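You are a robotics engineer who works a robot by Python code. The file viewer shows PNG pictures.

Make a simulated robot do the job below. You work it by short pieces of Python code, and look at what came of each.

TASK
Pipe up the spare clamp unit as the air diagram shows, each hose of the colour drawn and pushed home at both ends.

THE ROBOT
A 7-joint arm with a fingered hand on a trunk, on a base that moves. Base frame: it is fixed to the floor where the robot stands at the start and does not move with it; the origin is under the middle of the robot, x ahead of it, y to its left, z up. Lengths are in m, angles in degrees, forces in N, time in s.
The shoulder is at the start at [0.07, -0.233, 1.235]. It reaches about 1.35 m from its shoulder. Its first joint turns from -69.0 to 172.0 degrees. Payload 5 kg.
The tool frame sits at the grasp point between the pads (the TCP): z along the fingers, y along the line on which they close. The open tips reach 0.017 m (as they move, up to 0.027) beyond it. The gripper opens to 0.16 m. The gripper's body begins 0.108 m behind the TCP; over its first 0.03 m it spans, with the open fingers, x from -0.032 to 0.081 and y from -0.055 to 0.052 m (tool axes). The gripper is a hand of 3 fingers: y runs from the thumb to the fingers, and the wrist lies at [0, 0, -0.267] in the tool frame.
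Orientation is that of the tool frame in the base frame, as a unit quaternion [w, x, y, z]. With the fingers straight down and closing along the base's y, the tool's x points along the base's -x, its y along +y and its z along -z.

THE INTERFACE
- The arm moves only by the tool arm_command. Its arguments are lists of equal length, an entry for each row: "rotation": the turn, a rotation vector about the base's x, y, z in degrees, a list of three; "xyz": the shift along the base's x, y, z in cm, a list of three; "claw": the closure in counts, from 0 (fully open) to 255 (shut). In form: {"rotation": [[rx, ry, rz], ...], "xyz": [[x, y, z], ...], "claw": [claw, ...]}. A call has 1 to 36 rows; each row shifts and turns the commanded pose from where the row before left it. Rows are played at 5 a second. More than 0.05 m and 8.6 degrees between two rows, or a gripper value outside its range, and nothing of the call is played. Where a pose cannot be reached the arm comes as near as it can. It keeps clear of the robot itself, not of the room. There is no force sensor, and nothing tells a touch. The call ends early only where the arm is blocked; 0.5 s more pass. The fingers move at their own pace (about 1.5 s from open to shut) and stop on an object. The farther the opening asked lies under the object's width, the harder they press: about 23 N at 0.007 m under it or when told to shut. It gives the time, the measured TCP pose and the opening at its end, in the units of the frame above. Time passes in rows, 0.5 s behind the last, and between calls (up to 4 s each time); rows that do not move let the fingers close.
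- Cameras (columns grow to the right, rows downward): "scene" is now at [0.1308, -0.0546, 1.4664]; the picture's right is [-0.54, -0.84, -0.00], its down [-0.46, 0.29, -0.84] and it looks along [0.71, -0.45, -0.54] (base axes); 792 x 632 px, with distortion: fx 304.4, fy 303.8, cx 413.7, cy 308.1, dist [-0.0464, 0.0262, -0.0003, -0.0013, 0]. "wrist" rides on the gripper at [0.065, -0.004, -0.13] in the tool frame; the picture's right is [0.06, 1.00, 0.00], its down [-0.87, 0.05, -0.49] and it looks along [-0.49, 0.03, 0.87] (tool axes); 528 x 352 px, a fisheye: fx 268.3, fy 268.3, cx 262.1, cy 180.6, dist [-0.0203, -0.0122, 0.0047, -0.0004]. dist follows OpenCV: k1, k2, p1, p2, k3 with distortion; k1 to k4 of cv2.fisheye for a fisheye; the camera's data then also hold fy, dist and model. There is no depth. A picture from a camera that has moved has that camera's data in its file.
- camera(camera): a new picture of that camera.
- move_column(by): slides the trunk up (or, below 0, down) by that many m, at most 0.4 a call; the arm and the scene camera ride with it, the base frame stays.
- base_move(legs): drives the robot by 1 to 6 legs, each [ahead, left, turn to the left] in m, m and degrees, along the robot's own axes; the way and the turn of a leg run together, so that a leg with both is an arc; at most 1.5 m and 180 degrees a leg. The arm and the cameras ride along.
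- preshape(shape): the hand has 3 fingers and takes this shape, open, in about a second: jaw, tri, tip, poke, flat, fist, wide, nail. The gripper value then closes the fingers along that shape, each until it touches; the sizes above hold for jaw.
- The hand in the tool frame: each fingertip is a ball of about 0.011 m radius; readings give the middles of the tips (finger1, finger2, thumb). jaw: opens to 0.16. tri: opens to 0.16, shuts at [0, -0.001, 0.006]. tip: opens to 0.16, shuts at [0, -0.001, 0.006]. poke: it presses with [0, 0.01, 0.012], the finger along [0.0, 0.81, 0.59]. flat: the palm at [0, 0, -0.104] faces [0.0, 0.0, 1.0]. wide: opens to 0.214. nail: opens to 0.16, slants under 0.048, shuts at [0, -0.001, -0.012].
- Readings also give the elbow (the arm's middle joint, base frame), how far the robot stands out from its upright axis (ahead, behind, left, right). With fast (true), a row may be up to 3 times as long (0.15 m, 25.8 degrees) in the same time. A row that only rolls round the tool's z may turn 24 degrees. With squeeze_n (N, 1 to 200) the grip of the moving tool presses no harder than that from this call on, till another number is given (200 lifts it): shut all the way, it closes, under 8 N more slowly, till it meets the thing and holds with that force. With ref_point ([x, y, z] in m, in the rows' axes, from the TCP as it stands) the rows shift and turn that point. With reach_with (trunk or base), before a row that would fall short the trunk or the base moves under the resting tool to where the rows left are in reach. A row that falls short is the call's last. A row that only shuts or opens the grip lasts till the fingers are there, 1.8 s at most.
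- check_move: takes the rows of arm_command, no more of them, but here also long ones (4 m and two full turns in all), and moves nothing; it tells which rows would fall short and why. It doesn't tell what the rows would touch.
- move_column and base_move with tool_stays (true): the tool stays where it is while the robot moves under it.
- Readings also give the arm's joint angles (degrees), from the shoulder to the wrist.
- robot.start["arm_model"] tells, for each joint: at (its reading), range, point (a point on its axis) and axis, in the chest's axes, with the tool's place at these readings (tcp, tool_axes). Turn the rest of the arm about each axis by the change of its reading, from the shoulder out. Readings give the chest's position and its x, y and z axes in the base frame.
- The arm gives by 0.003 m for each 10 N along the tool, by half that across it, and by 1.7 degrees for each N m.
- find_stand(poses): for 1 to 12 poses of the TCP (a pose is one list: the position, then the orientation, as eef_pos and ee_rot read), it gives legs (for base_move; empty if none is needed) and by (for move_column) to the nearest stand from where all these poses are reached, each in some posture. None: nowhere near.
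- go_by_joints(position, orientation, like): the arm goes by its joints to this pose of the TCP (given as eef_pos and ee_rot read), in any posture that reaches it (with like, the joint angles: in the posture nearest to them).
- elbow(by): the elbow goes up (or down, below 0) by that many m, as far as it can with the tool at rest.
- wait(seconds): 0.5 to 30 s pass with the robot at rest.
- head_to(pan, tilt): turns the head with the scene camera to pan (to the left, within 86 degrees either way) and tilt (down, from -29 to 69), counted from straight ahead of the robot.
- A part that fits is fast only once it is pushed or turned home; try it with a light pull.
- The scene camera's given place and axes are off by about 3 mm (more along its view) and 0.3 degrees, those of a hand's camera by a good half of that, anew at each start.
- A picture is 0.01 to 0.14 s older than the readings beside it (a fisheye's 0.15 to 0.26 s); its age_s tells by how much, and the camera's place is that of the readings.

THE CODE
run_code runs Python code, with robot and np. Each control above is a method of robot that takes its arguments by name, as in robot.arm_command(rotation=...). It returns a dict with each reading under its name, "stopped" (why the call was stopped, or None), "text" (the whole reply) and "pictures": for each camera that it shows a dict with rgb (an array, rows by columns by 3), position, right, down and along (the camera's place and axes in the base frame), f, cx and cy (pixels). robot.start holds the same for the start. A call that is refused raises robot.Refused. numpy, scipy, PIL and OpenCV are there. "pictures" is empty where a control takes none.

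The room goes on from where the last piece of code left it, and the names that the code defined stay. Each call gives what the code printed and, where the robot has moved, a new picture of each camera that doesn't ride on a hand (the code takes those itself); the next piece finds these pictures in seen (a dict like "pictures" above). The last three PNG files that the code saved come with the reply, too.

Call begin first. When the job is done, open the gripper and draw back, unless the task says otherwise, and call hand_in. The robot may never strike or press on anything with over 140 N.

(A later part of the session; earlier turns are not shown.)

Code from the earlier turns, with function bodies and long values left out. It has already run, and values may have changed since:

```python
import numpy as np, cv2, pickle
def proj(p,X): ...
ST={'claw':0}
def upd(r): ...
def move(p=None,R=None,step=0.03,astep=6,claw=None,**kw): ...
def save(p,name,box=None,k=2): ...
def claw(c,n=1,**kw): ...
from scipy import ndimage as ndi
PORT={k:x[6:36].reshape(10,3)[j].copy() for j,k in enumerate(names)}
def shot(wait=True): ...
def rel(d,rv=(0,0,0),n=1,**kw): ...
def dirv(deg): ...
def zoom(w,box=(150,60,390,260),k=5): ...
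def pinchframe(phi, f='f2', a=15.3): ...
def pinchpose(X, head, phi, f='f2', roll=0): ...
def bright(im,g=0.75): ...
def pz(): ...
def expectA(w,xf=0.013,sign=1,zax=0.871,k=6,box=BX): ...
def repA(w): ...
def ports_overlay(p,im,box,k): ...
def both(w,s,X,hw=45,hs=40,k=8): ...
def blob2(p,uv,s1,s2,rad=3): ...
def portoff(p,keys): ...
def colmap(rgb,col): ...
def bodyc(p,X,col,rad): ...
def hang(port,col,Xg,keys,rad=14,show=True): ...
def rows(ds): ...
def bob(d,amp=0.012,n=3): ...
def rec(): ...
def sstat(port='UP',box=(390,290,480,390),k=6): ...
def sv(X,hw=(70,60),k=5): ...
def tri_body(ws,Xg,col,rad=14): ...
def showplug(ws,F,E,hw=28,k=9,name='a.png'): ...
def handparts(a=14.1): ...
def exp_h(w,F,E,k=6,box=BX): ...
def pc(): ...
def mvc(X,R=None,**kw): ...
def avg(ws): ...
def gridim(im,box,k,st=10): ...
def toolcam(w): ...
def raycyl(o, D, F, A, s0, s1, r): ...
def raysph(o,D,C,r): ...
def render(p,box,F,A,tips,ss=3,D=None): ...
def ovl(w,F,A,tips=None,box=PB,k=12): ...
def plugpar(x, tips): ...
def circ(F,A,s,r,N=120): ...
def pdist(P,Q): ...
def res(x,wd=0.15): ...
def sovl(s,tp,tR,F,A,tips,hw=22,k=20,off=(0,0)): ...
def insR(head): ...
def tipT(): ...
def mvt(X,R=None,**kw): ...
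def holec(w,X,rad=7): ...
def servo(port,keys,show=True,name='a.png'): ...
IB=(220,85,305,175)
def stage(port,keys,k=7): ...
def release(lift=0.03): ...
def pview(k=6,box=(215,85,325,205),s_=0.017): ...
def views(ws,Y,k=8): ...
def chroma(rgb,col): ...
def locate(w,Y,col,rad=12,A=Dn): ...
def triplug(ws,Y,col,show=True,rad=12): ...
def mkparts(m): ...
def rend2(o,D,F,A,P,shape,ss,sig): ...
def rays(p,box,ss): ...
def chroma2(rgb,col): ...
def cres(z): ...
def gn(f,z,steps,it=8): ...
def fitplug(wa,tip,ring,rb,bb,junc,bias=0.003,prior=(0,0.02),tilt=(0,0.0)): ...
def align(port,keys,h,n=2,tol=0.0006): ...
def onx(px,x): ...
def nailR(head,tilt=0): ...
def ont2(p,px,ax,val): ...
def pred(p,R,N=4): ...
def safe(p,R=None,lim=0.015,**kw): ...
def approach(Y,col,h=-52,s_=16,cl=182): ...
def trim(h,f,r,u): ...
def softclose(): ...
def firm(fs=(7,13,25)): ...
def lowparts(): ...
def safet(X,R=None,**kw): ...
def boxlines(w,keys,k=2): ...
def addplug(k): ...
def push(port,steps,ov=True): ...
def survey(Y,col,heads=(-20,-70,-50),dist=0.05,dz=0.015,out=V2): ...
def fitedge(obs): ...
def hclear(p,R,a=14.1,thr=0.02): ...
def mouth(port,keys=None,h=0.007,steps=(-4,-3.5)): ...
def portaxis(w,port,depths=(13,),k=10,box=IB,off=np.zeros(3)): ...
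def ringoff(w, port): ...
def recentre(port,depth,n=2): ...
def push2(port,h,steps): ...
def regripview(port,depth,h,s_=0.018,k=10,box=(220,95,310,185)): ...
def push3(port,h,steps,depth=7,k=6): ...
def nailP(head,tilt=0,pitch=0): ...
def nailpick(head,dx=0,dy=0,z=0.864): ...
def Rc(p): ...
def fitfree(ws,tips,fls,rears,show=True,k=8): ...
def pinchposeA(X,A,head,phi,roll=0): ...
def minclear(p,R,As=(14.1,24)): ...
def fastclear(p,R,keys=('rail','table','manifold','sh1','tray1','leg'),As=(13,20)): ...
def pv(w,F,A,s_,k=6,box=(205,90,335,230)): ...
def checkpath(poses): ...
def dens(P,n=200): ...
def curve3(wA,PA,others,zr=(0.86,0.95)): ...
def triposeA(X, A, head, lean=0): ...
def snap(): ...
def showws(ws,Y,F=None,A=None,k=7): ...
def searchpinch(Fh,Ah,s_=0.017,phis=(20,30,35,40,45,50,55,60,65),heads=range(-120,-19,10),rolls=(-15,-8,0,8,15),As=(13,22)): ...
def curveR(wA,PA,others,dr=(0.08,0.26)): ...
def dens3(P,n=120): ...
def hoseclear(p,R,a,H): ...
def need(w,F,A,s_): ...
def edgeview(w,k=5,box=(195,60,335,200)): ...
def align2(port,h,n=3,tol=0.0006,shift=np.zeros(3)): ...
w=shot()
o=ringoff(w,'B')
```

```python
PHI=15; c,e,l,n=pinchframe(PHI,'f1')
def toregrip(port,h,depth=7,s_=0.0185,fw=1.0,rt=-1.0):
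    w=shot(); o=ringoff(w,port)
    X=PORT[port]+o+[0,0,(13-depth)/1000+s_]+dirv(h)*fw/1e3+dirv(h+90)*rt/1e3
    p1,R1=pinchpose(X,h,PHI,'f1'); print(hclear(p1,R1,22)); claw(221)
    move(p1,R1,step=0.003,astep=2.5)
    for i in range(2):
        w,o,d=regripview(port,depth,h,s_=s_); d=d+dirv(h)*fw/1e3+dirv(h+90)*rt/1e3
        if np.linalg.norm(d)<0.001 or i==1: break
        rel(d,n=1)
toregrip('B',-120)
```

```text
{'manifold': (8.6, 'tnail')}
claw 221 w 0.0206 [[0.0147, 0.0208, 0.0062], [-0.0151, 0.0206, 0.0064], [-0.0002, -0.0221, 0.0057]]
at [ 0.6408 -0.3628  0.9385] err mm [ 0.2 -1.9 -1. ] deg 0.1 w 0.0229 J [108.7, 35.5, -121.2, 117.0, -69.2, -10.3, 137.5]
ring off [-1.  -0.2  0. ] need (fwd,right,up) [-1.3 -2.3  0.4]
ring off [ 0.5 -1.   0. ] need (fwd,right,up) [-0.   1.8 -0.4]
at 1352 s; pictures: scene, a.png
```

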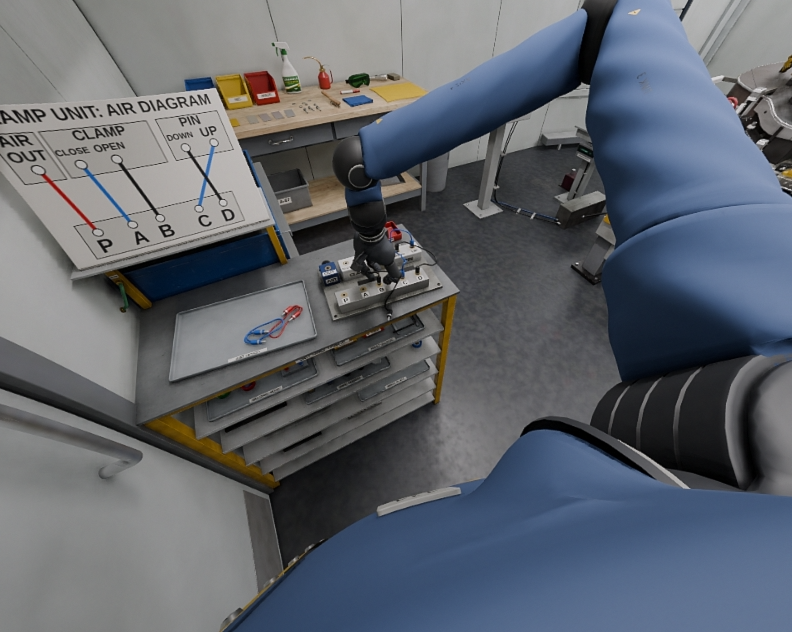

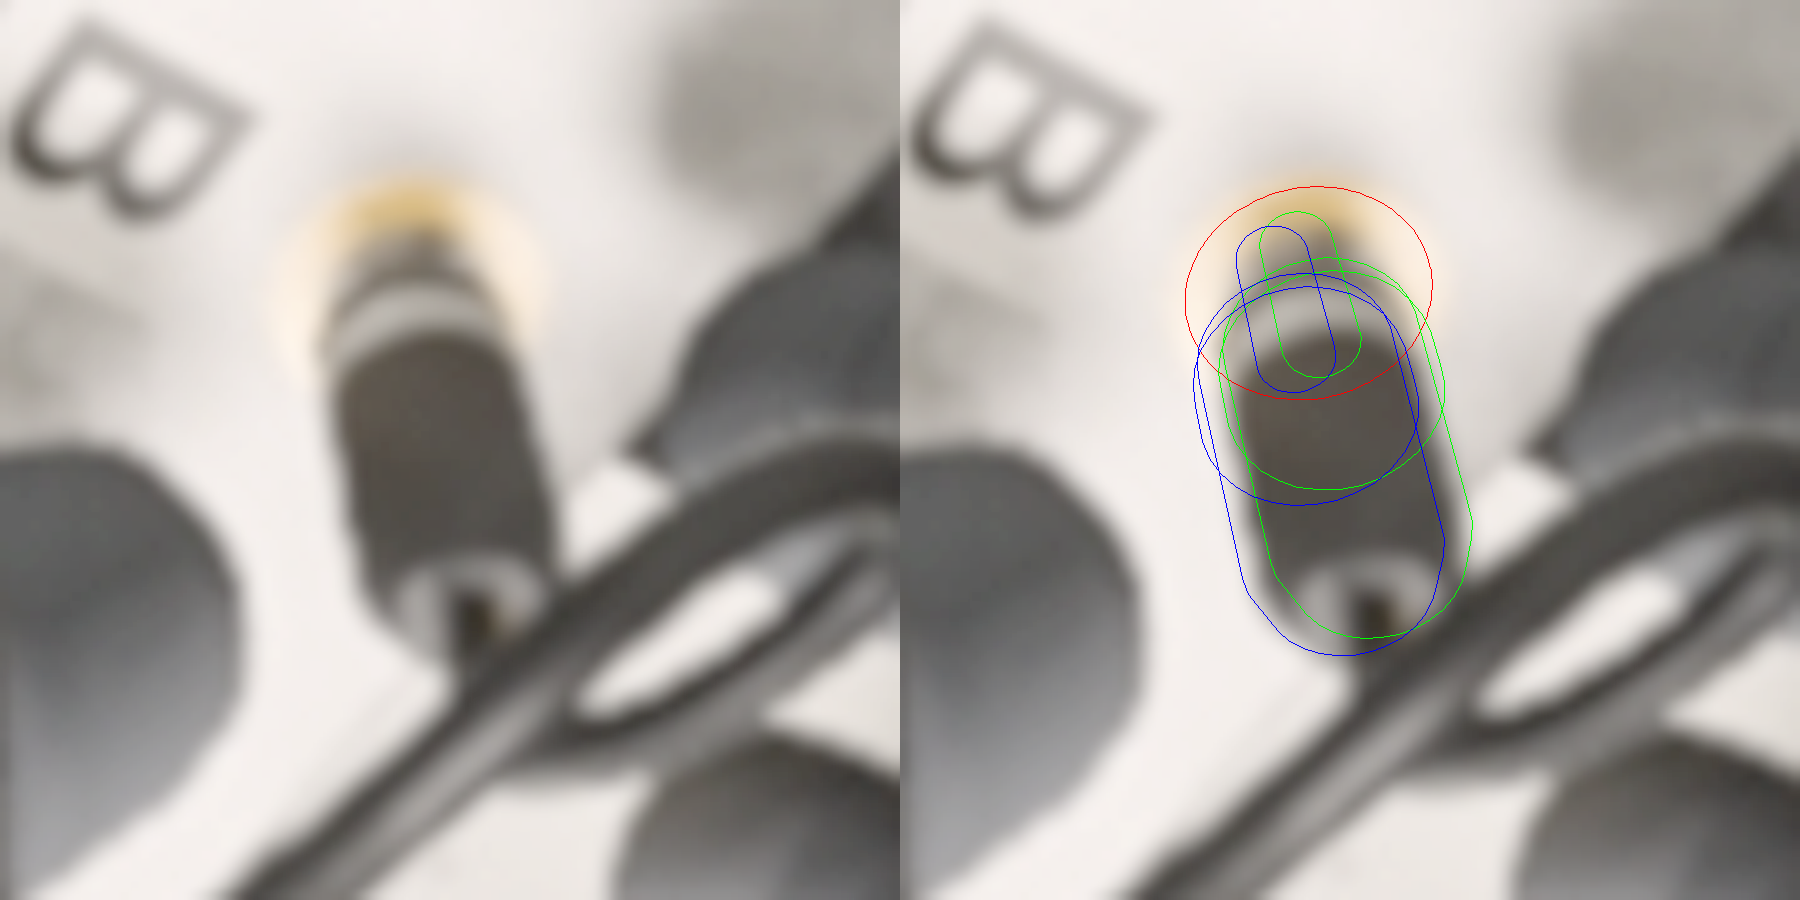

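```python
trim(-120,0.7,0,0)
def closepush(port,h,shift=-1.3):
    claw(226); claw(255,n=2,squeeze_n=4); claw(255,n=2,squeeze_n=9); trim(h,0,shift,0); claw(255,n=2,squeeze_n=16); claw(255,n=2,squeeze_n=28)
    push3(port,h,[(0,0,0),(0,0,-4),(0,0,-4)],depth=7)
closepush('B',-120)
```

```text
claw 226 w 0.017 [[0.014, 0.0196, 0.0073], [-0.0147, 0.0198, 0.0075], [0.0001, -0.0206, 0.0053]]
claw 255 w 0.0008 [[0.0157, 0.0154, 0.0065], [-0.0145, 0.0042, 0.0071], [-0.0001, -0.0149, 0.0052]]
claw 255 w 0.0 [[0.0157, 0.0154, 0.0065], [-0.0151, 0.0013, 0.0058], [0.0009, -0.0123, 0.0049]]
claw 255 w 0.0 [[0.0157, 0.0154, 0.0065], [-0.0147, -0.0008, 0.0037], [0.0001, -0.0114, 0.0038]]
claw 255 w 0.0 [[0.0157, 0.0154, 0.0065], [-0.0149, -0.0009, 0.0042], [0.0001, -0.0114, 0.0038]]
pinch rel ring (fwd,right,up) [ 2.2 -2.7 24. ] dz 0.0 [[0.0157, 0.0154, 0.0065], [-0.0149, -0.0009, 0.0042], [0.0001, -0.0114, 0.0038]]
pinch rel ring (fwd,right,up) [ 2.  -3.  22.7] dz -1.2 [[0.0157, 0.0154, 0.0065], [-0.0149, -0.0009, 0.0042], [-0.0005, -0.01, 0.0037]]
pinch rel ring (fwd,right,up) [ 2.3 -3.2 20.6] dz -1.6 [[0.0157, 0.0154, 0.0065], [-0.0149, -0.0009, 0.0042], [-0.0005, -0.01, 0.0037]]
at 1361 s; pictures: scene, a.png
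```

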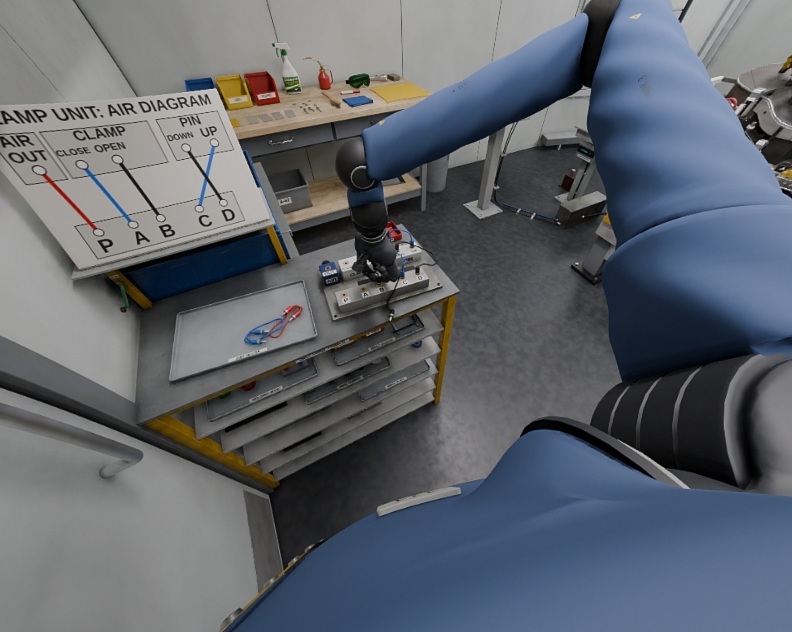

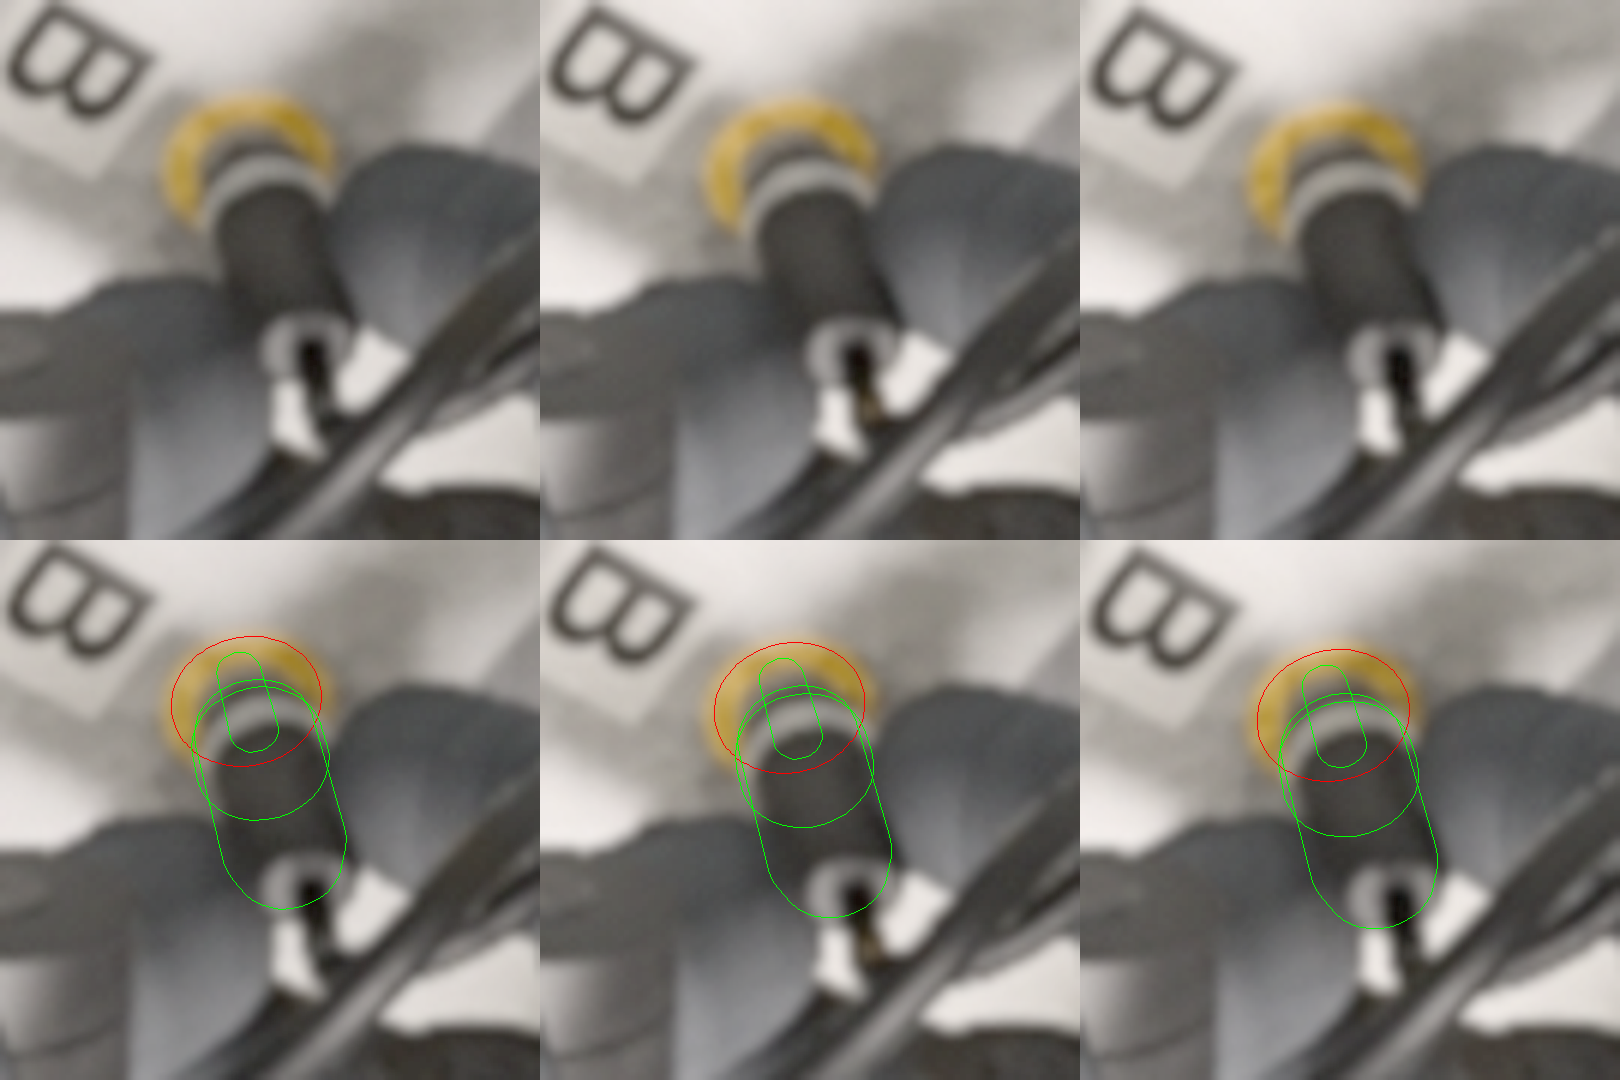

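```python
push3('B',-120,[(-1.2,-0.8,-1),(0,0,-3),(0,0,-3)],depth=13)
```

```text
pinch rel ring (fwd,right,up) [ 2.2 -3.4 19.9] dz -0.5 [[0.0157, 0.0154, 0.0065], [-0.0149, -0.0009, 0.0042], [-0.0005, -0.01, 0.0037]]
pinch rel ring (fwd,right,up) [ 1.8 -3.5 16.2] dz -3.9 [[0.0157, 0.0154, 0.0065], [-0.0149, -0.0009, 0.0042], [-0.0005, -0.01, 0.0037]]
pinch rel ring (fwd,right,up) [ 1.4 -3.7 15.3] dz -1.8 [[0.0157, 0.0154, 0.0065], [-0.0155, -0.0004, 0.004], [0.0002, -0.0096, 0.003]]
at 1365 s; pictures: scene, a.png
```

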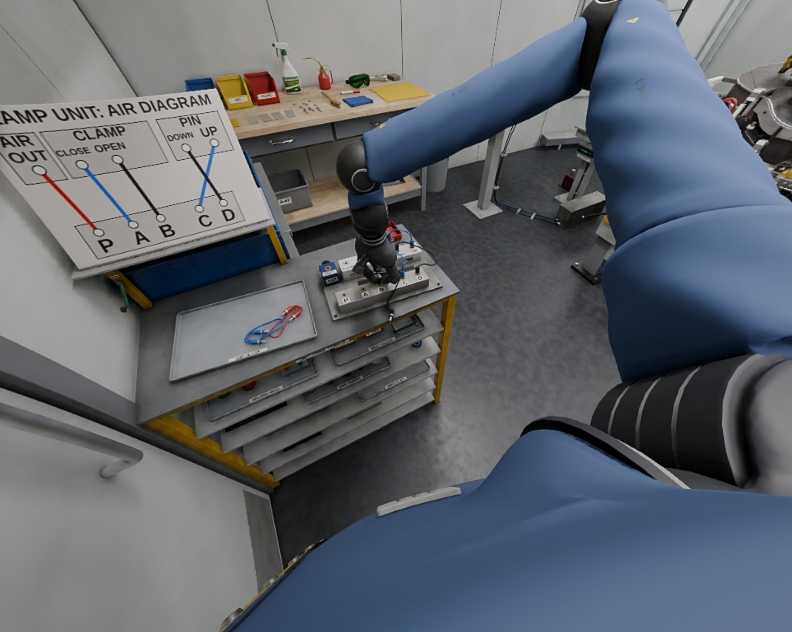

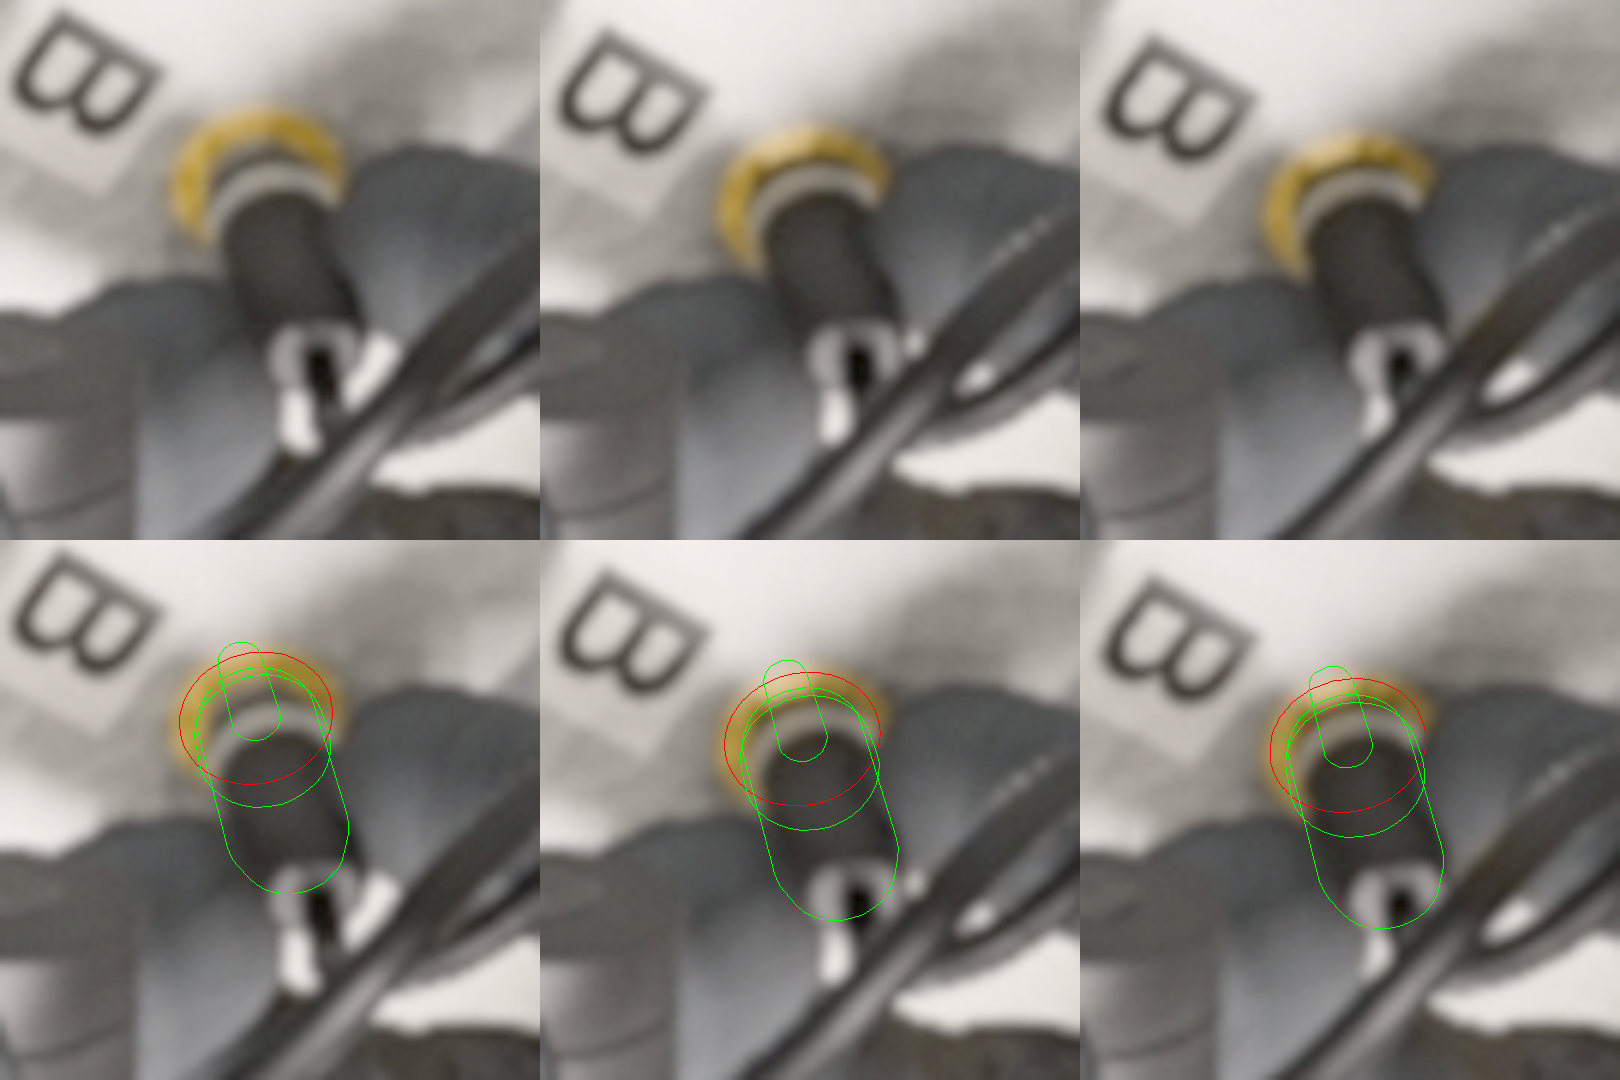

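```python
push3('B',-120,[(0,0,6.5),(0,0,3),(0,0,-8)],depth=13)
```

```text
pinch rel ring (fwd,right,up) [ 1.3 -3.6 17. ] dz 2.5 [[0.0157, 0.0154, 0.0065], [-0.0145, -0.0006, 0.0036], [0.0002, -0.0096, 0.003]]
pinch rel ring (fwd,right,up) [ 1.  -4.2 17.6] dz 0.5 [[0.0157, 0.0154, 0.0065], [-0.0145, -0.0006, 0.0036], [-0.0001, -0.0101, 0.0043]]
pinch rel ring (fwd,right,up) [ 1.3 -3.5 16.4] dz -2.0 [[0.0157, 0.0154, 0.0065], [-0.0145, -0.0006, 0.0036], [-0.0001, -0.0102, 0.0028]]
at 1369 s; pictures: scene, a.png
```

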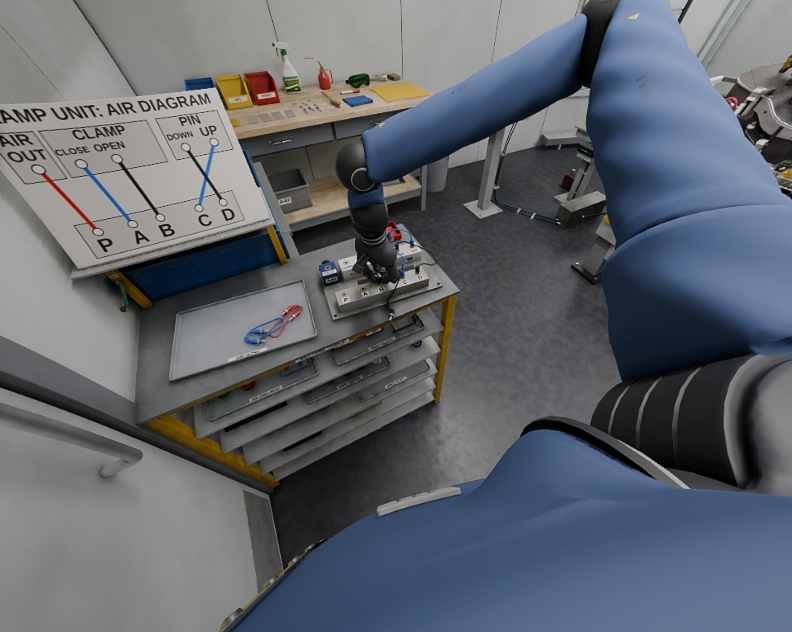

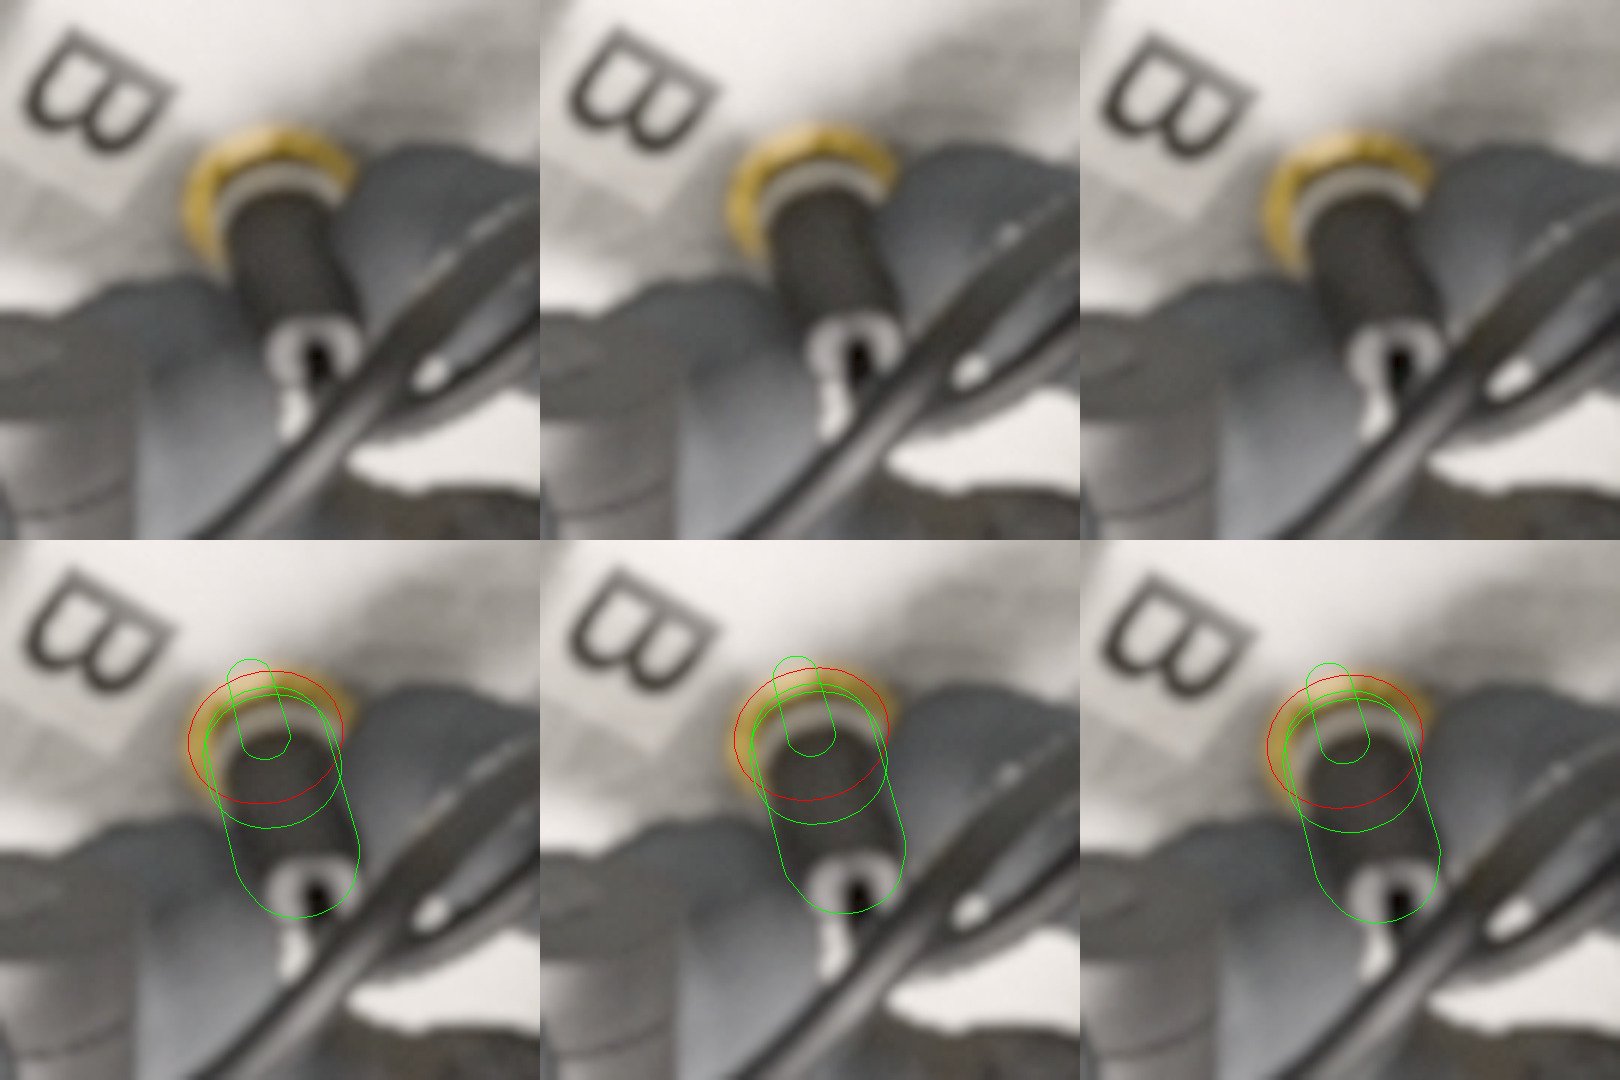

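```python
push3('B',-120,[(0,0,-4),(0,0,15),(0,0,-8)],depth=13)
```

```text
pinch rel ring (fwd,right,up) [ 1.3 -3.4 15. ] dz -2.4 [[0.0157, 0.0154, 0.0065], [-0.0149, 0.0002, 0.0039], [0.0006, -0.0092, 0.0029]]
pinch rel ring (fwd,right,up) [ 1.1 -4.5 19.4] dz 4.5 [[0.0151, 0.0151, 0.0072], [-0.0149, 0.0002, 0.0039], [0.0, -0.01, 0.0037]]
pinch rel ring (fwd,right,up) [ 0.6 -3.9 17.7] dz 0.5 [[0.0151, 0.0151, 0.0072], [-0.0149, 0.0002, 0.0039], [0.0003, -0.0091, 0.0027]]
at 1374 s; pictures: scene, a.png
```

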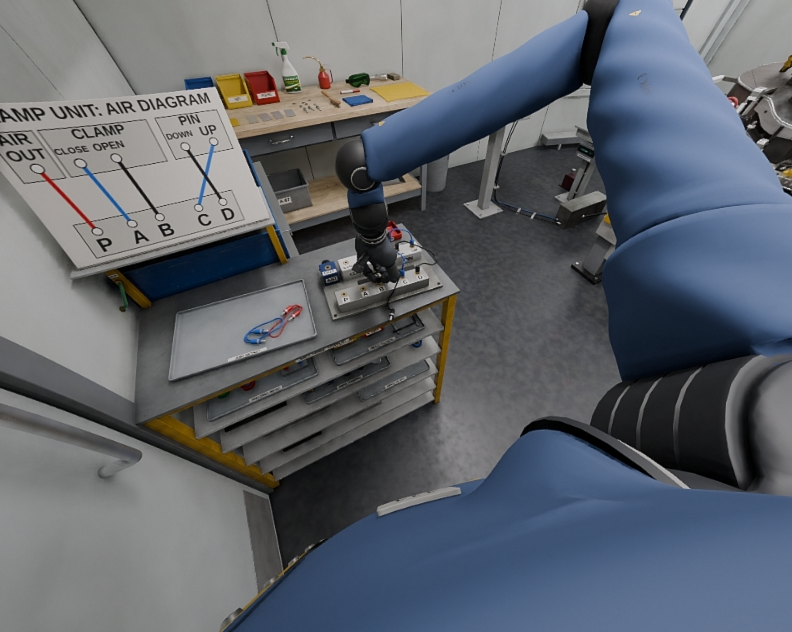

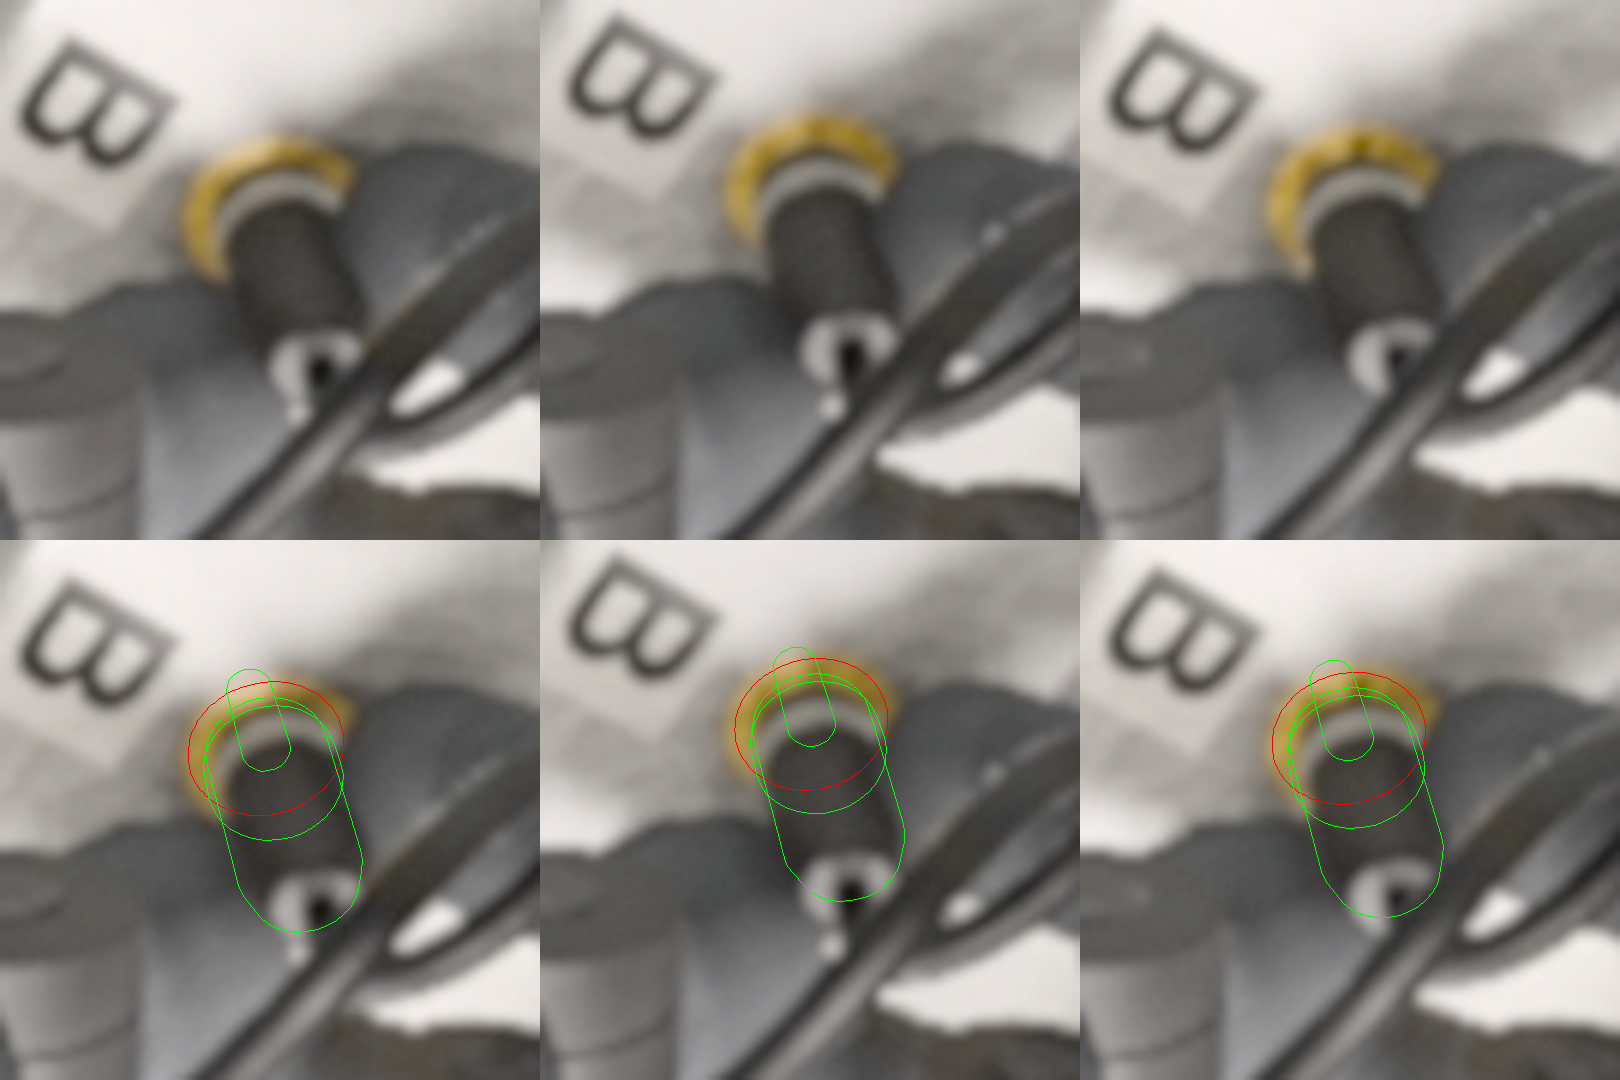

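```python
rel([0,0,0.003],n=2)
upd(robot.arm_command(rotation=[[0,0,0]]*4,xyz=[[0,0,0.05],[0,0,0.05],[0,0,0.0],[0,0,0.0]],claw=[238,234,230,224])); ST['claw']=224
toregrip('B',-120,depth=11,s_=0.0215,fw=0.8,rt=-1.3)
```

```text
{'manifold': (7.6, 'tnail')}
claw 221 w 0.0206 [[0.0154, 0.0215, 0.0069], [-0.0151, 0.0212, 0.0075], [0.0006, -0.0227, 0.0057]]
at [ 0.64  -0.359  0.937] err mm [-0.6  1.5 -1.5] deg 0.1 w 0.0206 J [108.9, 35.6, -121.5, 117.2, -69.0, -10.3, 137.6]
ring off [ 0.5 -1.3  0. ] need (fwd,right,up) [0.6 0.9 0.6]
ring off [-0.5 -1.5  0. ] need (fwd,right,up) [-1.4 -0.1 -1.1]
at 1380 s; pictures: scene, a.png
```

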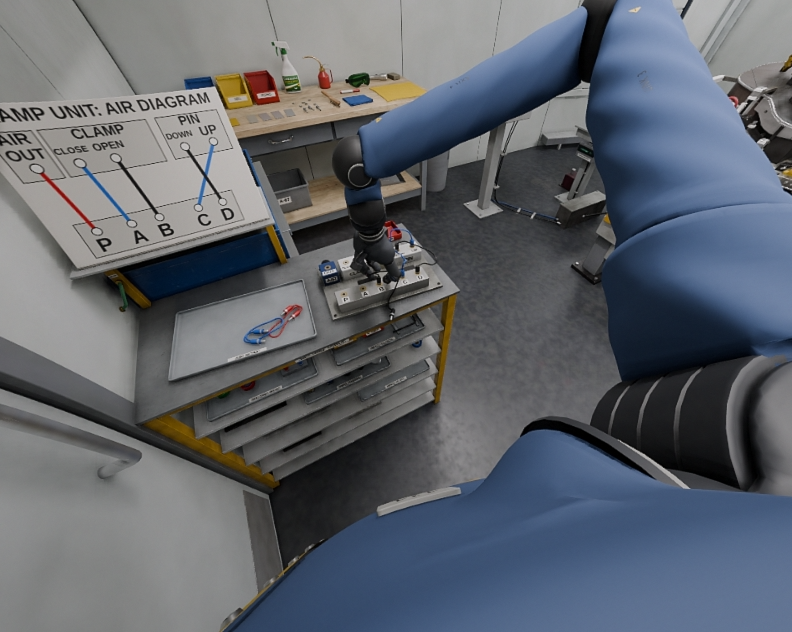

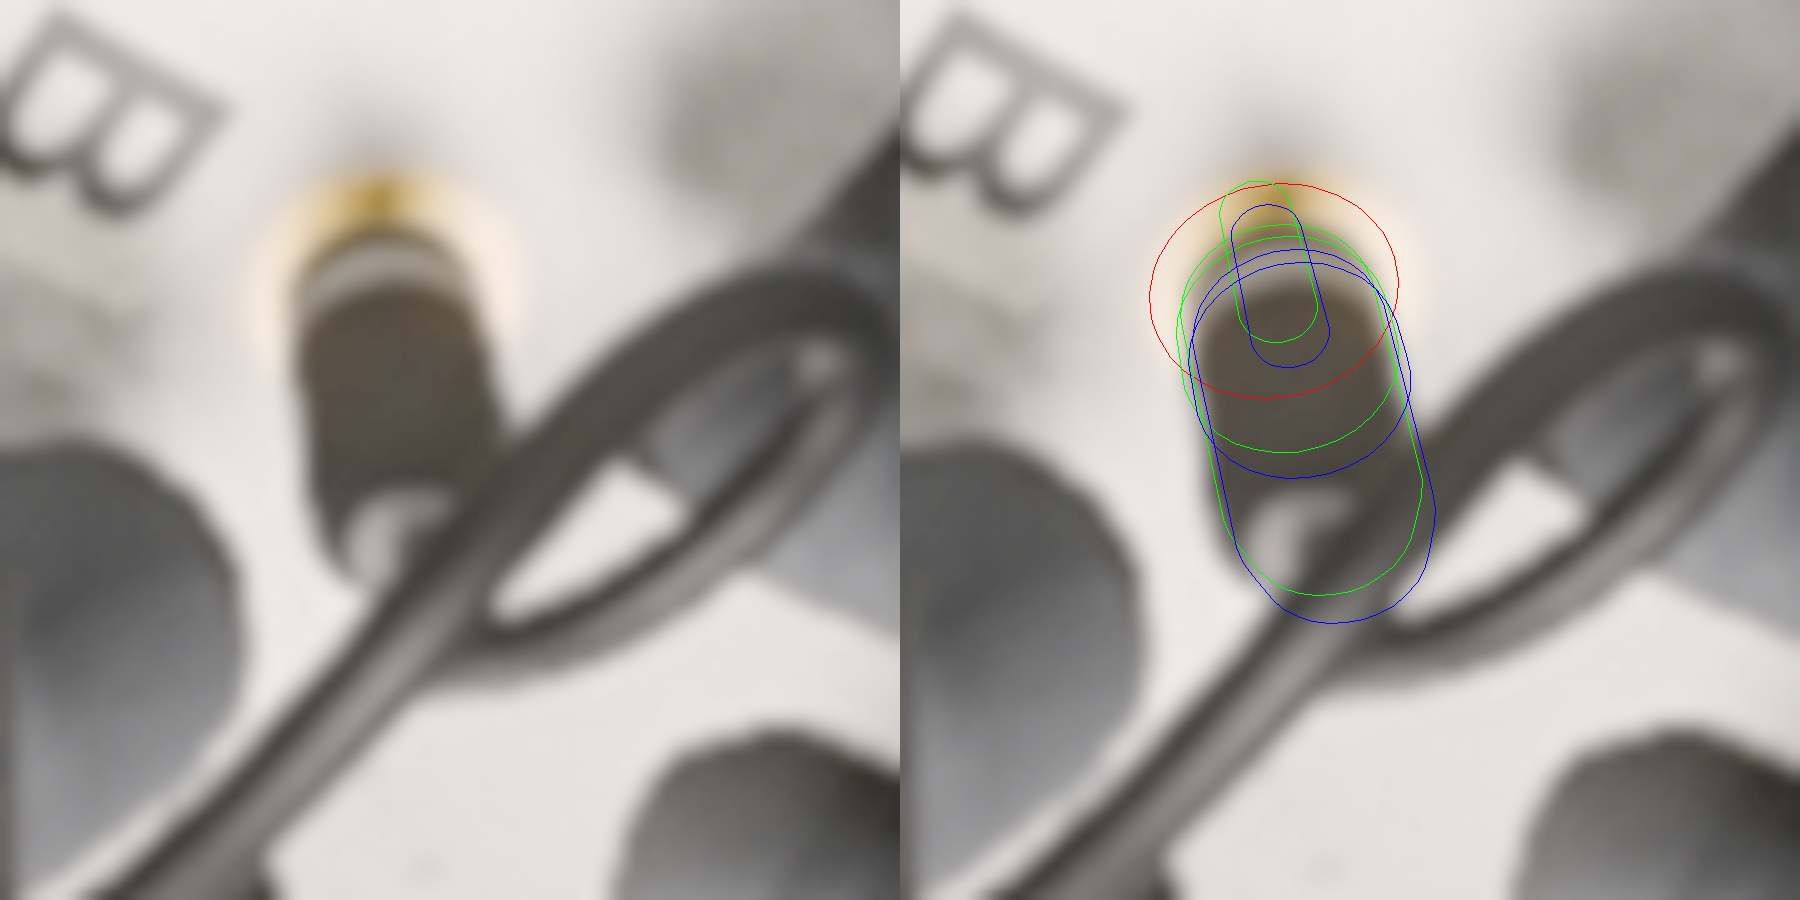

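```python
trim(-120,-0.8,-1.6,-1.3)
claw(226); claw(255,n=2,squeeze_n=4); claw(255,n=2,squeeze_n=9); trim(-120,0,-1.3,0); claw(255,n=2,squeeze_n=16); claw(255,n=2,squeeze_n=28)
push3('B',-120,[(0,0,0),(0,0,-6),(0,0,-3)],depth=13)
```

```text
claw 226 w 0.0196 [[0.0156, 0.0167, 0.0048], [-0.0148, 0.0167, 0.0052], [0.0, -0.0177, 0.0028]]
claw 255 w 0.0118 [[0.0155, 0.0171, 0.0067], [-0.0146, 0.0081, 0.0059], [-0.0001, -0.0213, 0.0057]]
claw 255 w 0.0 [[0.0153, 0.0148, 0.0065], [-0.0152, 0.001, 0.0062], [-0.0006, -0.0129, 0.0055]]
claw 255 w 0.0 [[0.0149, 0.0135, 0.0072], [-0.015, -0.0002, 0.0049], [-0.0006, -0.0129, 0.0055]]
claw 255 w 0.0 [[0.0149, 0.0135, 0.0072], [-0.0148, -0.0024, 0.0038], [0.0003, -0.0105, 0.0033]]
pinch rel ring (fwd,right,up) [ 1.  -3.4 21.2] dz -0.1 [[0.0149, 0.0135, 0.0072], [-0.0148, -0.0024, 0.0038], [0.0003, -0.0105, 0.0033]]
pinch rel ring (fwd,right,up) [ 1.6 -3.  18.6] dz -1.8 [[0.0149, 0.0135, 0.0072], [-0.0148, -0.0024, 0.0038], [-0.0003, -0.0115, 0.0033]]
pinch rel ring (fwd,right,up) [ 2.2 -2.4 15.6] dz -2.8 [[0.0149, 0.0135, 0.0072], [-0.0148, -0.0024, 0.0038], [-0.0003, -0.0115, 0.0033]]
at 1390 s; pictures: scene, a.png
```

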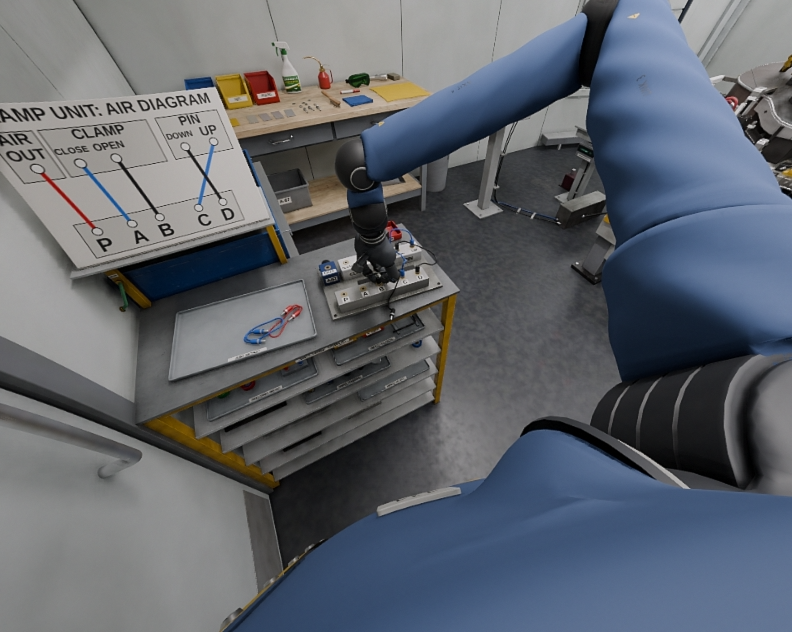

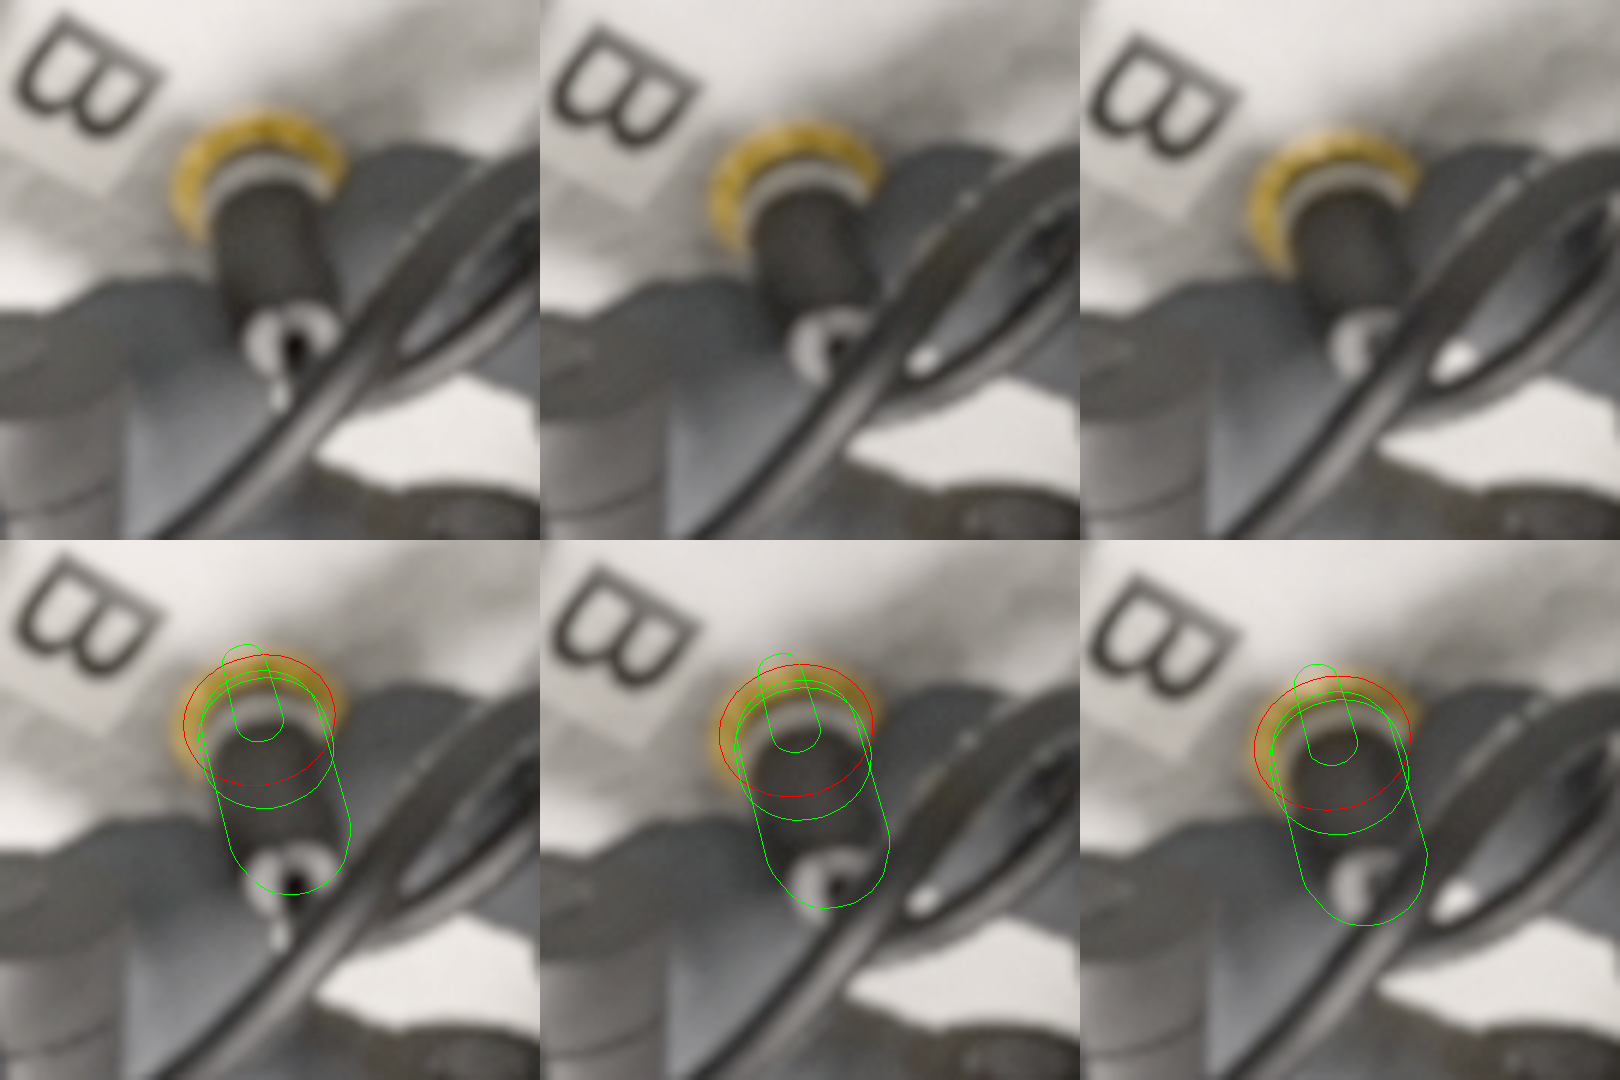

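```python
def gapmeas(w,port):
    o=ringoff(w,port); P=PORT[port]+o; d=w['position']-P; d[2]=0; d/=np.linalg.norm(d)
    q0=proj(w,P+d*0.014); q1=proj(w,P+d*0.0058+[0,0,0.016]); t=np.linspace(0,1,200); Q=q0+(q1-q0)*t[:,None]; Lp=np.linalg.norm(q1-q0)
    f=w['rgb'].astype(float); pr=np.stack([ndi.map_coordinates(f[...,i],[Q[:,1],Q[:,0]],order=3) for i in range(3)],1)
    return t*Lp,pr
import matplotlib; matplotlib.use('Agg')
```

```text
Traceback (most recent call last):
  File "code272", line 6, in <module>
    import matplotlib; matplotlib.use('Agg')
    ^^^^^^^^^^^^^^^^^
ModuleNotFoundError: No module named 'matplotlib'
at 1390 s; pictures: none, as the robot has not moved
```

```python
push3('B',-120,[(-0.5,0,-2.5),(0,0,-2.5),(0,0,-2)],depth=13)
```

```text
pinch rel ring (fwd,right,up) [ 2.  -2.6 15.9] dz 0.3 [[0.0147, 0.0138, 0.0054], [-0.0148, -0.0024, 0.0038], [0.0002, -0.0096, 0.0028]]
pinch rel ring (fwd,right,up) [ 2.5 -2.6 14.5] dz -1.5 [[0.0147, 0.0138, 0.0054], [-0.0148, -0.0024, 0.0038], [0.0002, -0.0096, 0.0028]]
pinch rel ring (fwd,right,up) [ 2.2 -2.7 13.9] dz -1.2 [[0.0147, 0.0138, 0.0054], [-0.0148, -0.0024, 0.0038], [0.0002, -0.0096, 0.0028]]
at 1394 s; pictures: scene, a.png
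```

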